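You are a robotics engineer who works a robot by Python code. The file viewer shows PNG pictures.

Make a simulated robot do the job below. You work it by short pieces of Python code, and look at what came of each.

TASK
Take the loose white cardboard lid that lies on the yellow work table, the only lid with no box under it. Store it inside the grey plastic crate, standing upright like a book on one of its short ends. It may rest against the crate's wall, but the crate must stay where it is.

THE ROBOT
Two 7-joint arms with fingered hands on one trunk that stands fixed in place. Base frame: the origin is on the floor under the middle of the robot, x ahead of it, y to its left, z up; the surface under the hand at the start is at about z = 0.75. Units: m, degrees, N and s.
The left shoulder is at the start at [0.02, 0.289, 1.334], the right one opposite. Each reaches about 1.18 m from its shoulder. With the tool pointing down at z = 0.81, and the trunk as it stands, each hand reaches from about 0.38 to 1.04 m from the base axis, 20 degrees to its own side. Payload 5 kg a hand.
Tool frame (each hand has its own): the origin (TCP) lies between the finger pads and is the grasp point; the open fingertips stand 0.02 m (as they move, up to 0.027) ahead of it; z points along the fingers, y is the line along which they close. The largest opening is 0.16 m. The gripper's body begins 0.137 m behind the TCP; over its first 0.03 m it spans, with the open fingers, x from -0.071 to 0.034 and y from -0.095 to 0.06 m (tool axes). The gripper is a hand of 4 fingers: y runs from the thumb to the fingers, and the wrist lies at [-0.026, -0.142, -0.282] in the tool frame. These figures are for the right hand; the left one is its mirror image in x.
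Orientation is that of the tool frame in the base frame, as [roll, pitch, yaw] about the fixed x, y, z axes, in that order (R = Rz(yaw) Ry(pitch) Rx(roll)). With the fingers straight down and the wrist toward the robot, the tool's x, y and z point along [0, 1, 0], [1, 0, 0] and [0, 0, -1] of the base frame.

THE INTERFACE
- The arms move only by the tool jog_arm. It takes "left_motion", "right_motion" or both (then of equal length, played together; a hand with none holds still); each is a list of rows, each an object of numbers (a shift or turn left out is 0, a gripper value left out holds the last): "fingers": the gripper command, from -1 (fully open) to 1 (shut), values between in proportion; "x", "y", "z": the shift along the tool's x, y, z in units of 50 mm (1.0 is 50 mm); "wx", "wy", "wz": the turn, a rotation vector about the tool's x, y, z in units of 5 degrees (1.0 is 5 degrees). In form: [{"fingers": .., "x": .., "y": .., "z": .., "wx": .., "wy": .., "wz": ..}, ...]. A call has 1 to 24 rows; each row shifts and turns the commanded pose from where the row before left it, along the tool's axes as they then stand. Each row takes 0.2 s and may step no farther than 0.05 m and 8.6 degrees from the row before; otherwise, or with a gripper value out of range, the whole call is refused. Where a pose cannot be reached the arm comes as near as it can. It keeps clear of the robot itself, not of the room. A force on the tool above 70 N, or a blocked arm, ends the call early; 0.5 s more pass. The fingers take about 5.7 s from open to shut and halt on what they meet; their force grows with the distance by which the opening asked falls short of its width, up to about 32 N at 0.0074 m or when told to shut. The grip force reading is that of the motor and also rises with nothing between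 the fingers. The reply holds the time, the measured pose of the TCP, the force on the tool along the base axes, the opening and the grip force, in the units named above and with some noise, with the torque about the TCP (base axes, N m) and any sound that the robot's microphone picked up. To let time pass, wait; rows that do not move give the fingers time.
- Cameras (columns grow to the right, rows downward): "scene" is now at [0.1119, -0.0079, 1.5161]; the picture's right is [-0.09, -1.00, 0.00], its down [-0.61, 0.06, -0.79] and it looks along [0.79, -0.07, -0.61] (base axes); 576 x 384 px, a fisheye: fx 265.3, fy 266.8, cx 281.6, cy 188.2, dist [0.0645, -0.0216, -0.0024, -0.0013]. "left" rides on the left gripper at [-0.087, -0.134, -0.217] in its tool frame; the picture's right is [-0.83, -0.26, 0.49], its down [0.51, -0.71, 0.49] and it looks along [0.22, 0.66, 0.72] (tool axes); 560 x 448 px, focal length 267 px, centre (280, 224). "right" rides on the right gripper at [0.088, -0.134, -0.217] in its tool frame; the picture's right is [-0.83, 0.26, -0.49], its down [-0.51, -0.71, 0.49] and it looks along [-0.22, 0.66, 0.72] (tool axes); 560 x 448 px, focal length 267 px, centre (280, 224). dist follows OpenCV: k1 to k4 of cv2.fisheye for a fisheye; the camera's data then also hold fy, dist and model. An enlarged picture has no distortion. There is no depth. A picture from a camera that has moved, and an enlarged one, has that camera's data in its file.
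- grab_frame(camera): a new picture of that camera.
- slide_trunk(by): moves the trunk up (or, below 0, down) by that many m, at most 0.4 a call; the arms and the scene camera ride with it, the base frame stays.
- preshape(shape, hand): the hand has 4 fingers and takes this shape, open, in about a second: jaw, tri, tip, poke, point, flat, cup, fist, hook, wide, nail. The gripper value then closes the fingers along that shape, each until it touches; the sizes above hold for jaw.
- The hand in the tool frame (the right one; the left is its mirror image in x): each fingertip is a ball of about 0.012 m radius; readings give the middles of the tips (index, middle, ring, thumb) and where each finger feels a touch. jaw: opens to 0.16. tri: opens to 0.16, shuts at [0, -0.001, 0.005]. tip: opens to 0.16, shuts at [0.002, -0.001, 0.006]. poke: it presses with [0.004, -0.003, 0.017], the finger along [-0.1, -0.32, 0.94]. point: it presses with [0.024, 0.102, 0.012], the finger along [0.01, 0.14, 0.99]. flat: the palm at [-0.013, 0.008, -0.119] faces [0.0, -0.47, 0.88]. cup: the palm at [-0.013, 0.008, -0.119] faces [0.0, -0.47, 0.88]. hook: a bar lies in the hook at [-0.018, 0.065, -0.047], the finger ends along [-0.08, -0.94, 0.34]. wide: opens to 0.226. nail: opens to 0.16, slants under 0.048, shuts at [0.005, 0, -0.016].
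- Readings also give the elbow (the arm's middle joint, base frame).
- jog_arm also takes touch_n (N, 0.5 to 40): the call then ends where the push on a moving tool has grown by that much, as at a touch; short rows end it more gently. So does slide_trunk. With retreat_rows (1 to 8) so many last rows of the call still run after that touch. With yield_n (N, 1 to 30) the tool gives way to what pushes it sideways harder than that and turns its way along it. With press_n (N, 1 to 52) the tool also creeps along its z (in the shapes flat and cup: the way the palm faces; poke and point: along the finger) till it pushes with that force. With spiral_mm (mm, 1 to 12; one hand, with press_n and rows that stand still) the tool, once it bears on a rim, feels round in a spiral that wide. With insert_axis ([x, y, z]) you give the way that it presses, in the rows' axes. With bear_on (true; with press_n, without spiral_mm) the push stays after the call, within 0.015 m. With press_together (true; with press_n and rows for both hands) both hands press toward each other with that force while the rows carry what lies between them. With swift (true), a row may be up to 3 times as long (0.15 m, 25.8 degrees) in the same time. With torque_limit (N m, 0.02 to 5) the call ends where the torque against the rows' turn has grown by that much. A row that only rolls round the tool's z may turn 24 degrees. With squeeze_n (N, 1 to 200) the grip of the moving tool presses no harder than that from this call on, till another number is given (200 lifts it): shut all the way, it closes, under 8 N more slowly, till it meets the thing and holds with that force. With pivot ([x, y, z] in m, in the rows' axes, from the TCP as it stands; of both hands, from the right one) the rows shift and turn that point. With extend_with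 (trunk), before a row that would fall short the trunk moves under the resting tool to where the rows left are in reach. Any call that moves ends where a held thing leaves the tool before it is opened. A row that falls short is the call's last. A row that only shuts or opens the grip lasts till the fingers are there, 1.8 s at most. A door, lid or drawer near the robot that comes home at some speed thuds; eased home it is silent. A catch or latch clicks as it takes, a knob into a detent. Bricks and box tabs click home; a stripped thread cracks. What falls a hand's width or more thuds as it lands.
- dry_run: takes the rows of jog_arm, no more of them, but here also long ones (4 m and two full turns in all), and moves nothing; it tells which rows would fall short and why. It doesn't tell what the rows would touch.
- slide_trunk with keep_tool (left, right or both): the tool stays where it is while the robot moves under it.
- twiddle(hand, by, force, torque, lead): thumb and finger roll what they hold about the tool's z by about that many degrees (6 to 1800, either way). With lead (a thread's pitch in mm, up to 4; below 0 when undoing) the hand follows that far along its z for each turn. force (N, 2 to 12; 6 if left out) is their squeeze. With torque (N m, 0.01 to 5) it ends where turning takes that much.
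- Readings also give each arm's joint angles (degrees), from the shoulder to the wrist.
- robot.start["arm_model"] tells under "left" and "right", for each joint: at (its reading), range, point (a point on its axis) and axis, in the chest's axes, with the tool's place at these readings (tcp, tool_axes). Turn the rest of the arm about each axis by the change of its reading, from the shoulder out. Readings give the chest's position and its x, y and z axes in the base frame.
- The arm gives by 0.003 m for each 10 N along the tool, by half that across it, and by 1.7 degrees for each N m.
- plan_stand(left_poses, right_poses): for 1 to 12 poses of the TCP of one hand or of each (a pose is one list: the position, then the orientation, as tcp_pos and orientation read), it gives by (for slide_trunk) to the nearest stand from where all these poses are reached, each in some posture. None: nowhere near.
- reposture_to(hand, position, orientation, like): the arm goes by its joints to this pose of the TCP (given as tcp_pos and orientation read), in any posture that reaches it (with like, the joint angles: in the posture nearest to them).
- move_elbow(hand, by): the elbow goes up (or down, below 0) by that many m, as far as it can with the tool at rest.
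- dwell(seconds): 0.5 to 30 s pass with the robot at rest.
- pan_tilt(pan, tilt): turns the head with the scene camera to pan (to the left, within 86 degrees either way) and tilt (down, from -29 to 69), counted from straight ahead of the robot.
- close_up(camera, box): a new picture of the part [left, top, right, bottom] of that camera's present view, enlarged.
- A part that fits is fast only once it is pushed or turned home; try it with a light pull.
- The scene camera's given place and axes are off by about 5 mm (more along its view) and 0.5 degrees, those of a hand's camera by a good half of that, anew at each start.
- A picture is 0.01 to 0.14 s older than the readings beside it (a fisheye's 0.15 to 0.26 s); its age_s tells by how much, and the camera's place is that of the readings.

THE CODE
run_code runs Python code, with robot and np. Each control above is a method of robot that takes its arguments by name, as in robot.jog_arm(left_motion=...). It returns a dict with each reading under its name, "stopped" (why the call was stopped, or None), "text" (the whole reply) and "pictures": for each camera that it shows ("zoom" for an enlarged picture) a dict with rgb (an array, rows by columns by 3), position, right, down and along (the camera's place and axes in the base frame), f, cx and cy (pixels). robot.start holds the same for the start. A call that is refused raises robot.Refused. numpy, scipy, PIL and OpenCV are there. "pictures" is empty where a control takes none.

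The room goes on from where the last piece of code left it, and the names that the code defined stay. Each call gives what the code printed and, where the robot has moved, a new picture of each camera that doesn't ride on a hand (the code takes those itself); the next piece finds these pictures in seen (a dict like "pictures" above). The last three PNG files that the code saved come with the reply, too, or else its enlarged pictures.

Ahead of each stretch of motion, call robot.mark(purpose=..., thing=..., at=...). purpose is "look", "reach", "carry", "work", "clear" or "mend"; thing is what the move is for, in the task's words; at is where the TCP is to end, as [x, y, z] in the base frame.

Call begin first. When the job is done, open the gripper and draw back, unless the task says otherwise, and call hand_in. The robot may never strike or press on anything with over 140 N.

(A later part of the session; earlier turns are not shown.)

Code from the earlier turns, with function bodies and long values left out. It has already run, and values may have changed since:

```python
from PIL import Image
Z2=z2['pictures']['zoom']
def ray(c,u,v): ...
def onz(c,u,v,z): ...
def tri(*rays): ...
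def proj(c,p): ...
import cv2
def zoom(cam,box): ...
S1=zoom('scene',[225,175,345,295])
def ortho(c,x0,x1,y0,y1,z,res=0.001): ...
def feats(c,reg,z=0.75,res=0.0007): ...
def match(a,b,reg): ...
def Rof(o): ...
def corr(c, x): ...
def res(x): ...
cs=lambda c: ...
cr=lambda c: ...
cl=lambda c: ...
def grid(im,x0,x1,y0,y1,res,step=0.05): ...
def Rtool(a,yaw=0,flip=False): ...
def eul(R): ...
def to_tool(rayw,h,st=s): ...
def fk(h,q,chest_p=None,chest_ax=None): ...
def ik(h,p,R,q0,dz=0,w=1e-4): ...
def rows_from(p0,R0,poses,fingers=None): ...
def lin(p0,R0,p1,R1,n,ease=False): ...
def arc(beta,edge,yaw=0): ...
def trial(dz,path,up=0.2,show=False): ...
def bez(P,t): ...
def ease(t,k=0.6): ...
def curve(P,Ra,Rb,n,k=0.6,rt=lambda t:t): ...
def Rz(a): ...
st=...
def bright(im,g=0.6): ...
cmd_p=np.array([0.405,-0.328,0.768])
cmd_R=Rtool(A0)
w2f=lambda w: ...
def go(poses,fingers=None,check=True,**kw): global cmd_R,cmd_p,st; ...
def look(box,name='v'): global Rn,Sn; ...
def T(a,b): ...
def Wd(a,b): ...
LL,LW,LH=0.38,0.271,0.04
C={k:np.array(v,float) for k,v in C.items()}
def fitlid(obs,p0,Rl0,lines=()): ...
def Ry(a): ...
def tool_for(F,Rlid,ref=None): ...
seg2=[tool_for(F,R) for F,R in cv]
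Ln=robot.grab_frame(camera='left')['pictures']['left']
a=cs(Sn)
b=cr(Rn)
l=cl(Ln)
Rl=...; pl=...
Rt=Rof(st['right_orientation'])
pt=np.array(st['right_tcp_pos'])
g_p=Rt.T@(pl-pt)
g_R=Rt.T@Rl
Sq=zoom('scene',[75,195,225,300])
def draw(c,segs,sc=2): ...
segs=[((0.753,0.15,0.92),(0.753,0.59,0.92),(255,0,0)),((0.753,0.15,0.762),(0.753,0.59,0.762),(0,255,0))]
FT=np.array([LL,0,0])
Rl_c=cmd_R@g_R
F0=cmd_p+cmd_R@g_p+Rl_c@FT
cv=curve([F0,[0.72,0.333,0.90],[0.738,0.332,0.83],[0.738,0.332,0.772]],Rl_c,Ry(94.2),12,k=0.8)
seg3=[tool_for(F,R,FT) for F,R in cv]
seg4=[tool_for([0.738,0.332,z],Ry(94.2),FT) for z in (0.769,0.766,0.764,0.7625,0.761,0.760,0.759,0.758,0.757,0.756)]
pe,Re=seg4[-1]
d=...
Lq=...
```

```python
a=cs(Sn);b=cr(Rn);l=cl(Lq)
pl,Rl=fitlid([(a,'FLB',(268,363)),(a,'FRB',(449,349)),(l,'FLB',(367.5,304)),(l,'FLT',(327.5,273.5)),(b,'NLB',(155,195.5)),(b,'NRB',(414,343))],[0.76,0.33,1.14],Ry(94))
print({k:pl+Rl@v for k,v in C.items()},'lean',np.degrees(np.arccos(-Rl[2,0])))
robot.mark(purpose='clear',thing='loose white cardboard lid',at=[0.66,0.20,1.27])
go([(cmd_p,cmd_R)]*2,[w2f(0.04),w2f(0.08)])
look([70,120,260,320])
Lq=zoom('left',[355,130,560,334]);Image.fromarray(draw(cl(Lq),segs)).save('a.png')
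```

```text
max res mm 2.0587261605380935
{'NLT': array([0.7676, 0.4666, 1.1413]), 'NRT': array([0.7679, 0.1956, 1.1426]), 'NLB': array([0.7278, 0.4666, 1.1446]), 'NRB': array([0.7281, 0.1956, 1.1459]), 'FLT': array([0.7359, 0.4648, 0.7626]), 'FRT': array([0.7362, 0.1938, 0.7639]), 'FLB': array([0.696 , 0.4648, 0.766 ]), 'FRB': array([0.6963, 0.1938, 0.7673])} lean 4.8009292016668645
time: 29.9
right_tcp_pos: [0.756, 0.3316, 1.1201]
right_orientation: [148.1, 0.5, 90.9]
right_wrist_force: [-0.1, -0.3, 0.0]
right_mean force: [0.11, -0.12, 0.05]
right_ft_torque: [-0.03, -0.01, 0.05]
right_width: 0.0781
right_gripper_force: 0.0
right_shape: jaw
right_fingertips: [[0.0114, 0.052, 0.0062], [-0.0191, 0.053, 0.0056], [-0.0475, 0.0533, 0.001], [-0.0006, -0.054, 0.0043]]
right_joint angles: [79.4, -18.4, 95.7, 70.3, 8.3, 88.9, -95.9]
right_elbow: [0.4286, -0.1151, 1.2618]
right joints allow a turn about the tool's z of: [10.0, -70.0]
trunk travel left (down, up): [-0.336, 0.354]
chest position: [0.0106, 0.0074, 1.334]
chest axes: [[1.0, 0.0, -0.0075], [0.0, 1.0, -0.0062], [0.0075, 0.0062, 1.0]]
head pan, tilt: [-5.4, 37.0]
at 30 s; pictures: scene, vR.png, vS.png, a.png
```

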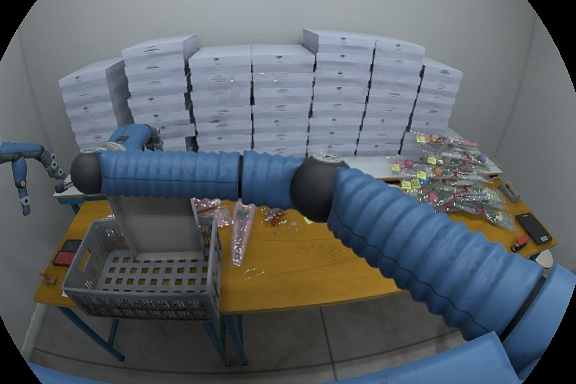

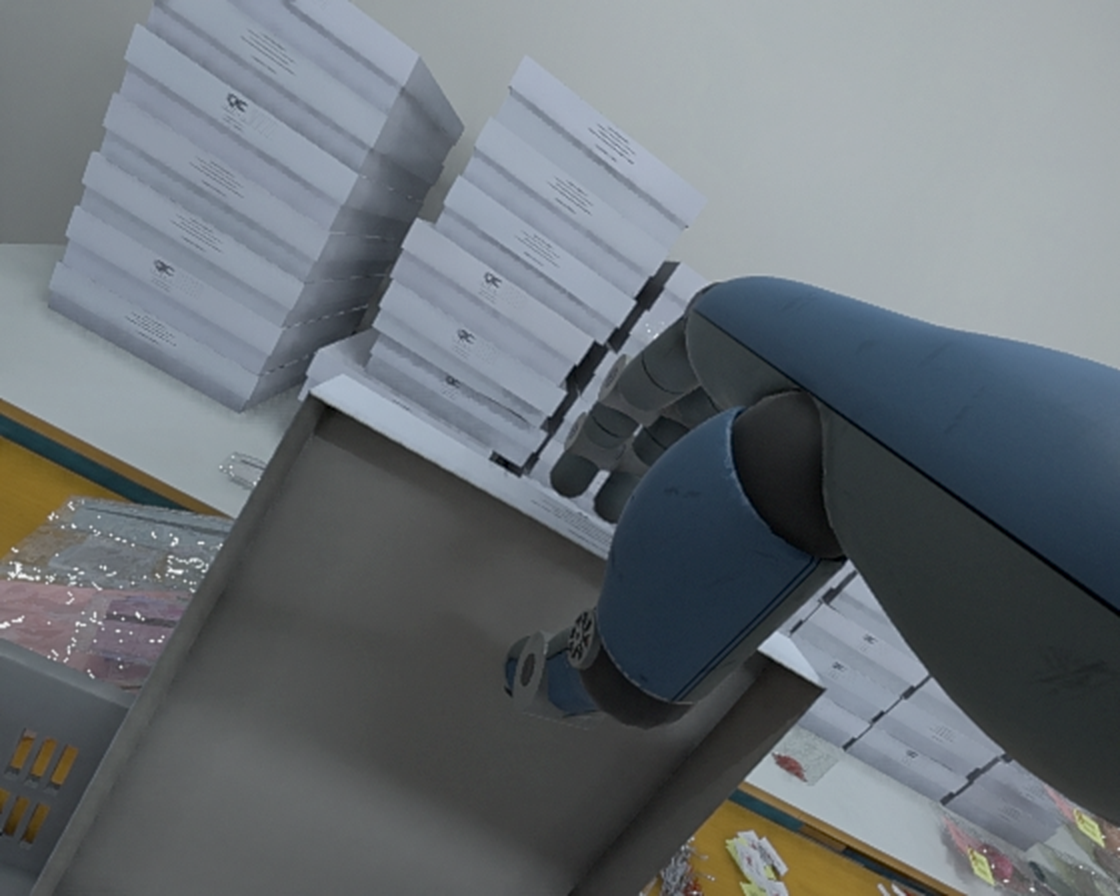

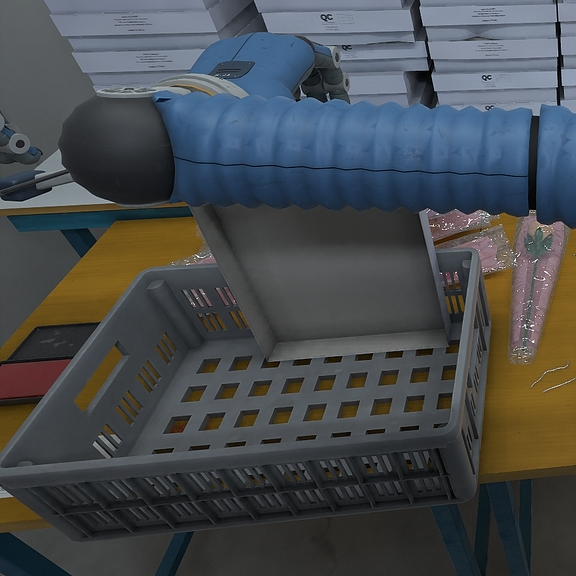

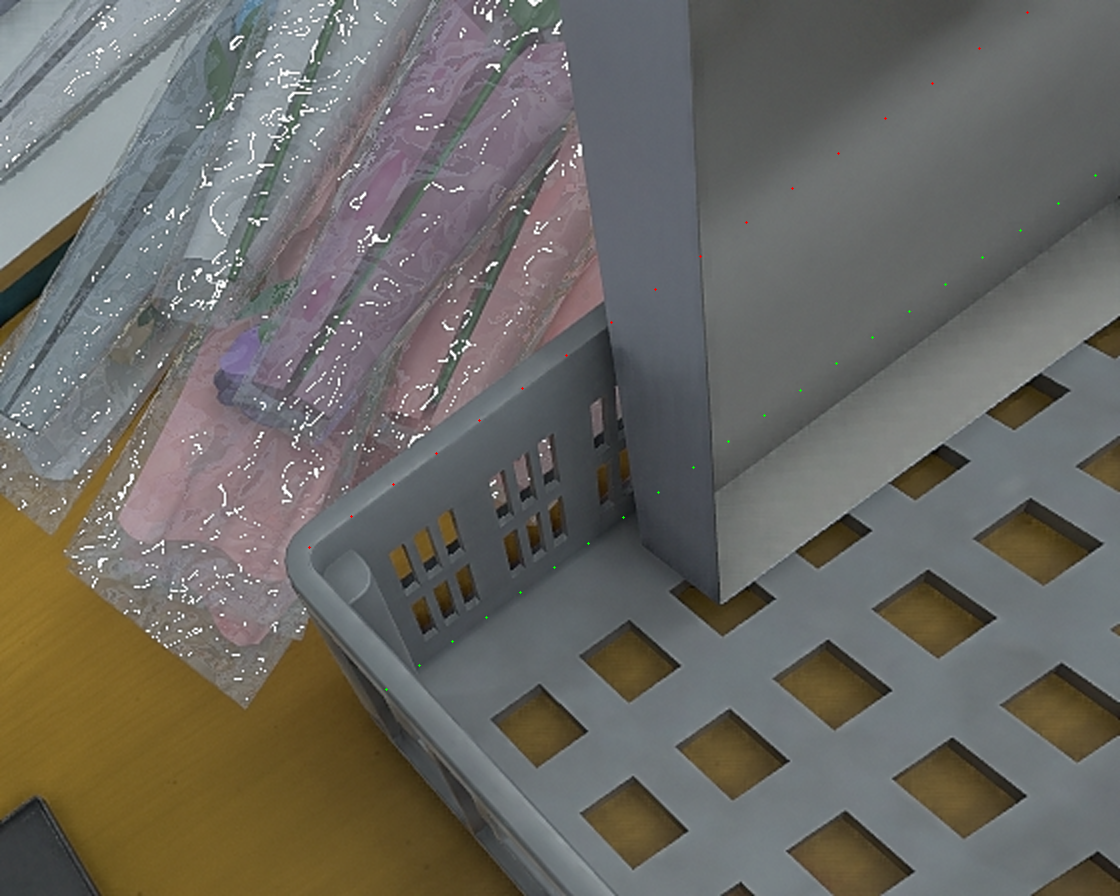

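```python
zt=cmd_R[:,2]
P=[cmd_p,cmd_p-0.09*zt,cmd_p-0.19*zt,[0.65,0.22,1.28],[0.68,-0.05,1.26]]
poses=curve(P,cmd_R,cmd_R,16,k=0.8)
for p,_ in poses:print(p)
ws=[min(0.16,0.08+0.0055*(i+1)) for i in range(16)]
robot.mark(purpose='clear',thing='loose white cardboard lid',at=[0.68,-0.05,1.26])
go(poses,[w2f(w) for w in ws])
look([45,120,255,330])
Lq=zoom('left',[355,130,560,334]);Image.fromarray(draw(cl(Lq),segs)).save('a.png')
```

```text
[0.7521 0.331  1.1258]
[0.7449 0.3308 1.1375]
[0.735  0.3303 1.1534]
[0.7231 0.3285 1.1724]
[0.7101 0.3242 1.1931]
[0.6972 0.3157 1.2136]
[0.6853 0.3013 1.2324]
[0.6755 0.2791 1.2479]
[0.6685 0.2484 1.2593]
[0.6647 0.209  1.2663]
[0.664  0.1622 1.2693]
[0.6658 0.1108 1.2692]
[0.6694 0.0586 1.2671]
[0.6736 0.0108 1.2643]
[ 0.6775 -0.0272  1.2617]
[ 0.68 -0.05  1.26]
Traceback (most recent call last):
  File "code28", line 8, in <module>
    go(poses,[w2f(w) for w in ws])
    ~~^^^^^^^^^^^^^^^^^^^^^^^^^^^^
  File "code17", line 16, in go
    st=robot.jog_arm(right_motion=rr,**kw)
Refused: row 12 steps farther than a row can; nothing moved
at 30 s; pictures: scene
```

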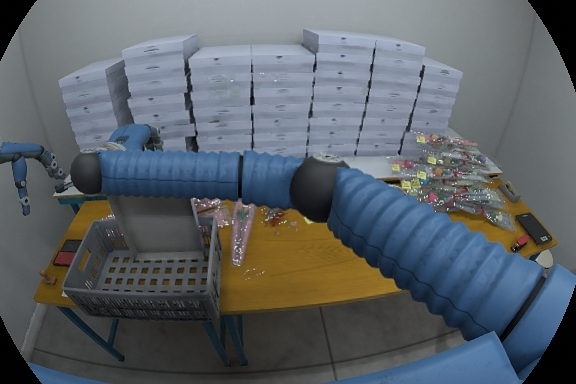

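```python
poses=curve(P,cmd_R,cmd_R,19,k=0.8)
ws=[min(0.16,0.08+0.0055*(i+1)) for i in range(19)]
robot.mark(purpose='clear',thing='loose white cardboard lid',at=[0.68,-0.05,1.26])
go(poses,[w2f(w) for w in ws])
look([45,120,255,330])
Lq=zoom('left',[355,130,560,334]);Image.fromarray(draw(cl(Lq),segs)).save('a.png')
```

```text
time: 34.3
right_tcp_pos: [0.6779, -0.0504, 1.2604]
right_orientation: [148.1, 0.4, 91.1]
right_wrist_force: [0.8, -0.3, -0.1]
right_ft_torque: [0.02, 0.0, -0.01]
right_width: 0.1551
right_gripper_force: 0.0
right_shape: jaw
right_fingertips: [[0.0106, 0.0881, 0.0057], [-0.0193, 0.0918, 0.0065], [-0.0485, 0.0938, -0.0008], [-0.0003, -0.0925, 0.003]]
right_joint angles: [79.9, 27.9, 113.8, 128.1, 21.8, 104.4, -107.0]
right_elbow: [0.4267, -0.4691, 1.282]
right joints allow a turn about the tool's z of: [280.0, -60.0]
trunk travel left (down, up): [-0.336, 0.354]
chest position: [0.0107, 0.0043, 1.3384]
chest axes: [[1.0, 0.0, -0.007], [0.0, 1.0, -0.0033], [0.007, 0.0033, 1.0]]
head pan, tilt: [-5.4, 37.0]
at 34 s; pictures: scene, vR.png, vS.png, a.png
```

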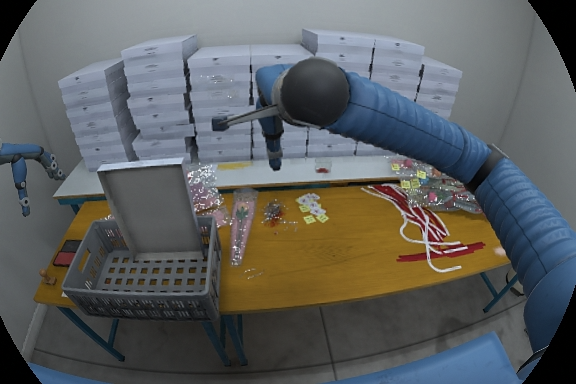

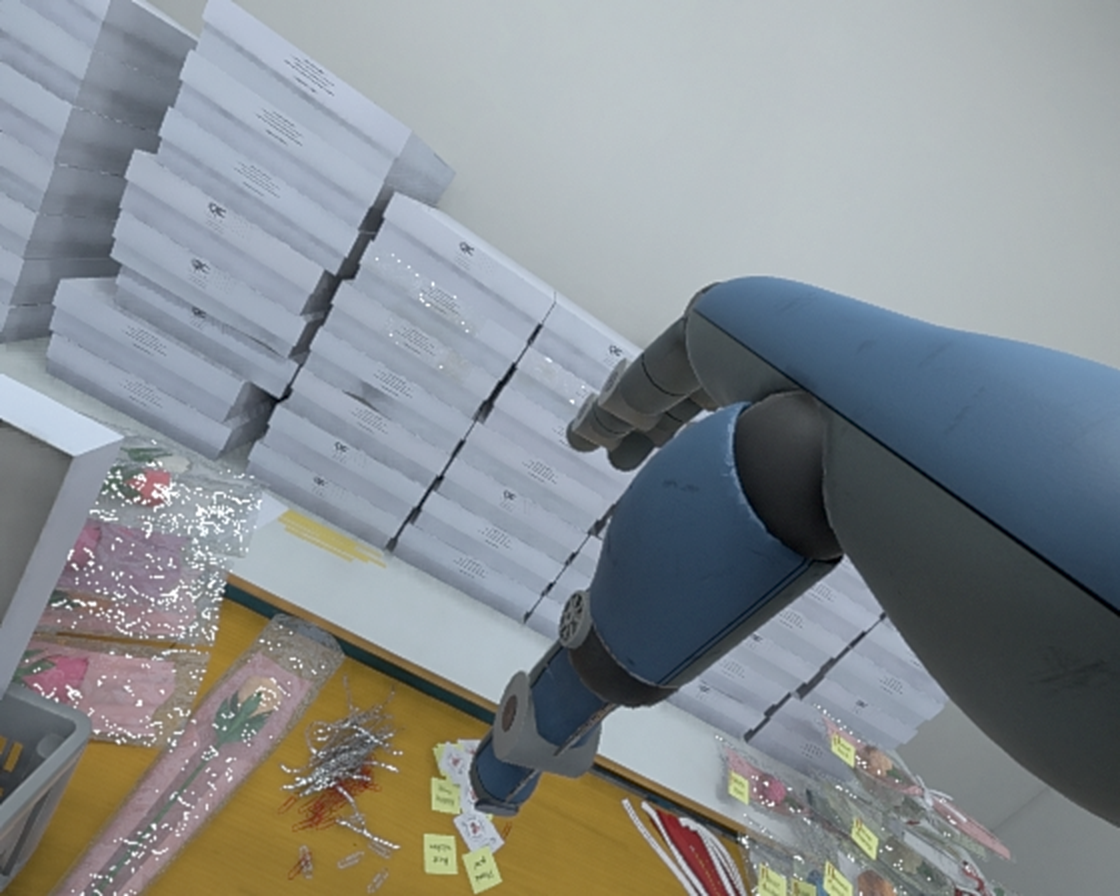

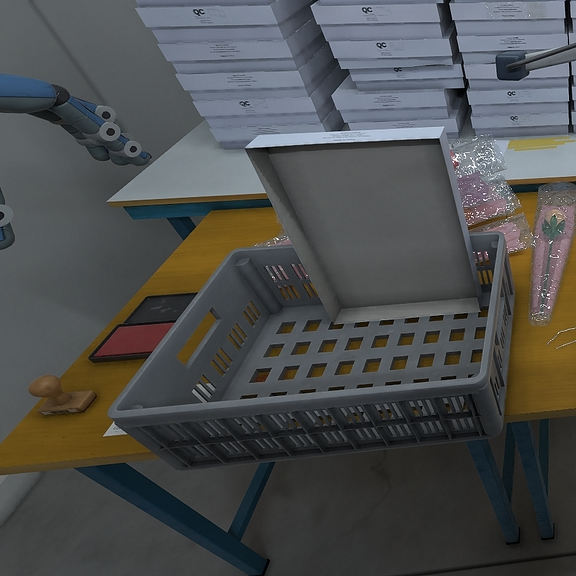

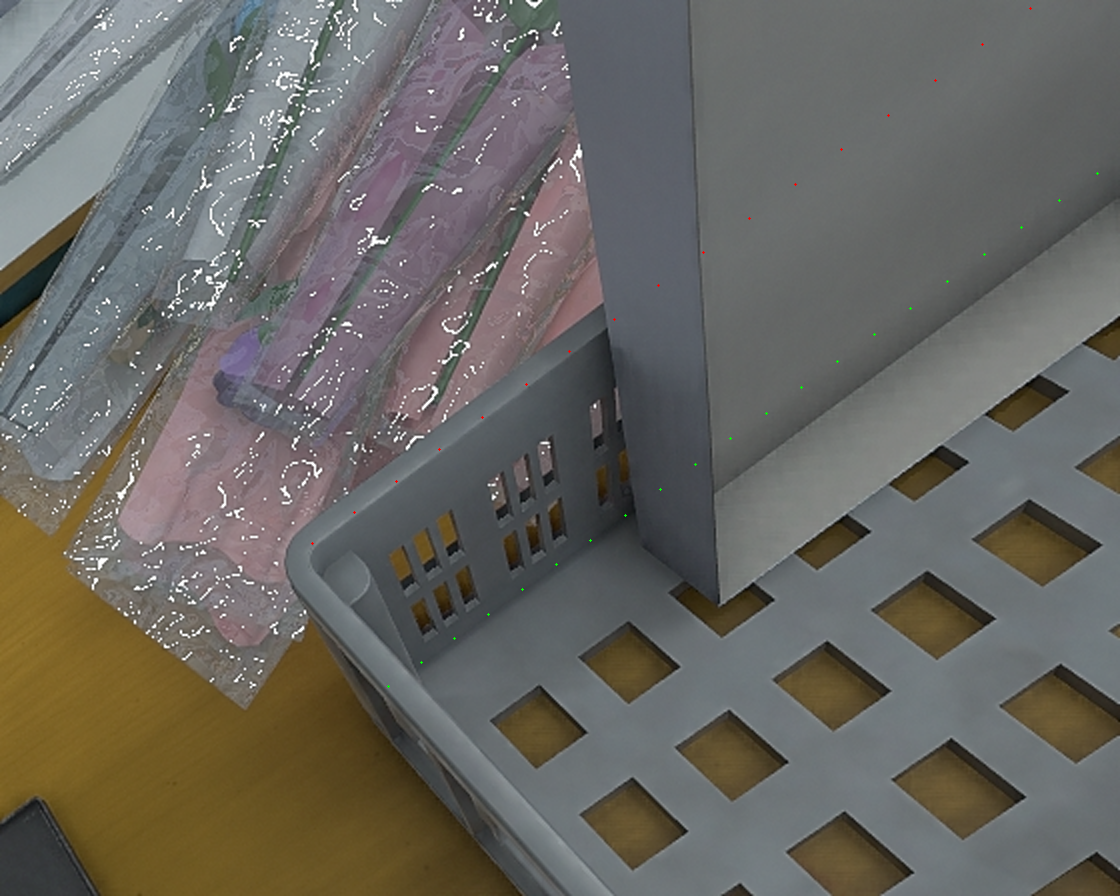

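```python
a=cs(Sn);b=cr(Rn);l=cl(Lq)
pl,Rl=fitlid([(a,'FLB',(333,324)),(a,'FRB',(479,312)),(a,'NLB',(246,148)),(a,'NRB',(441,138)),(l,'FLB',(360,302)),(l,'FLT',(320.5,272)),(b,'NRB',(36.5,228)),(b,'NRT',(61.5,218))],[0.76,0.33,1.14],Ry(94))
print({k:pl+Rl@v for k,v in C.items()},'lean',np.degrees(np.arccos(-Rl[2,0])))
E2=zoom('scene',[40,190,250,340]);E1=zoom('scene',[225,175,345,295])
Image.fromarray(np.vstack([np.hstack([Z2['rgb'],E2['rgb']]),np.hstack([S1['rgb'],E1['rgb']])])).save('cmp.png')
```

```text
max res mm 2.9653353859072085
{'NLT': array([0.76  , 0.4654, 1.1497]), 'NRT': array([0.762 , 0.1944, 1.1465]), 'NLB': array([0.7201, 0.465 , 1.152 ]), 'NRB': array([0.7221, 0.1941, 1.1488]), 'FLT': array([0.7383, 0.4697, 0.7703]), 'FRT': array([0.7403, 0.1987, 0.7671]), 'FLB': array([0.6983, 0.4694, 0.7726]), 'FRB': array([0.7003, 0.1984, 0.7694])} lean 3.342078341304757
at 34 s; pictures: cmp.png
```

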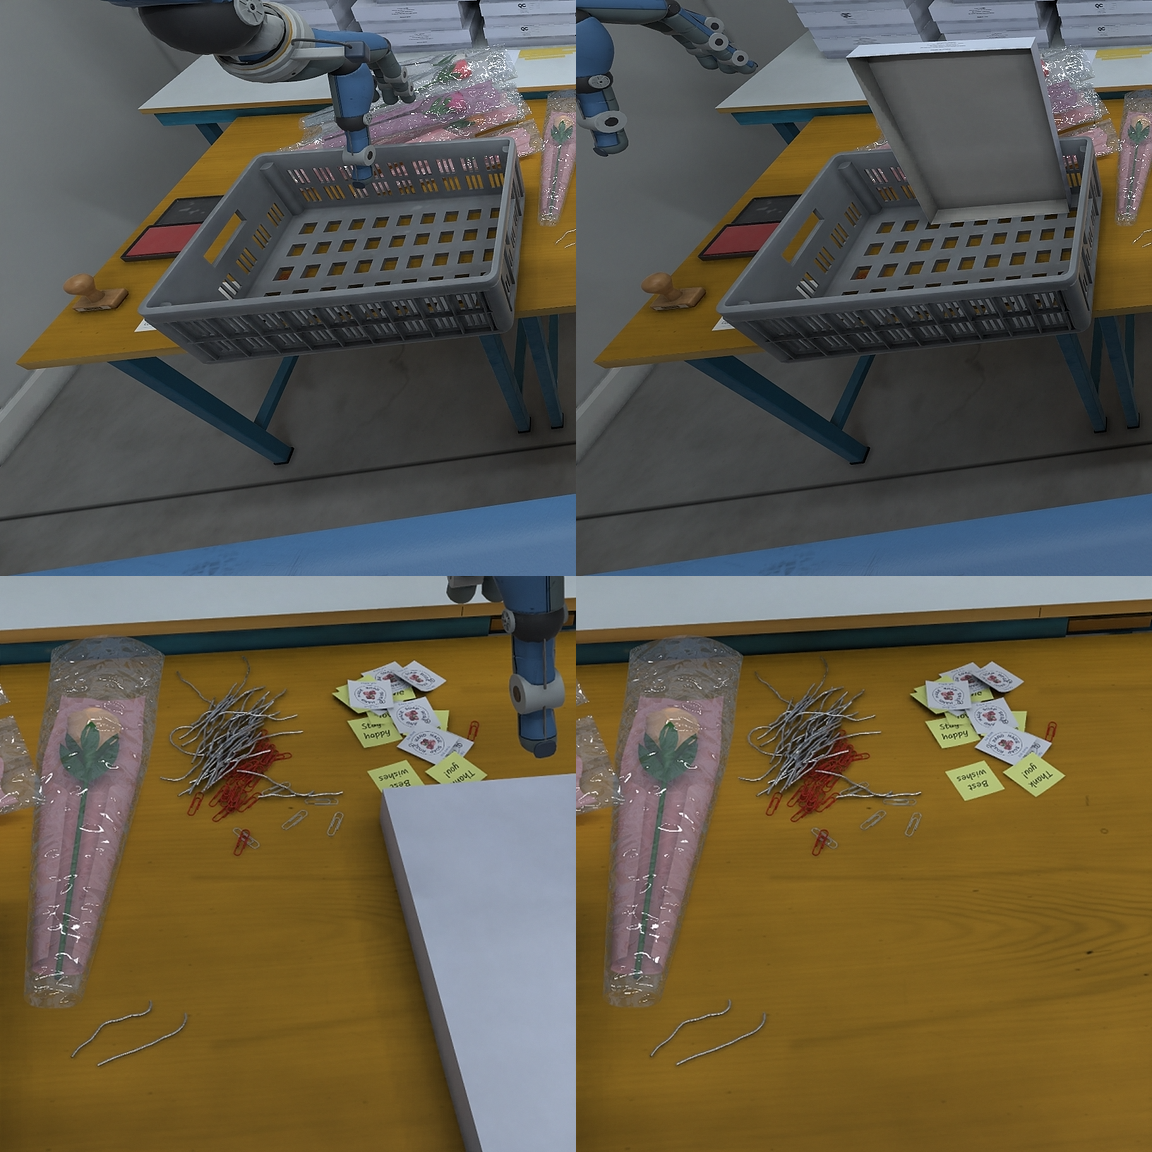

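Request:
hand_in()

```text
Handed in.
```

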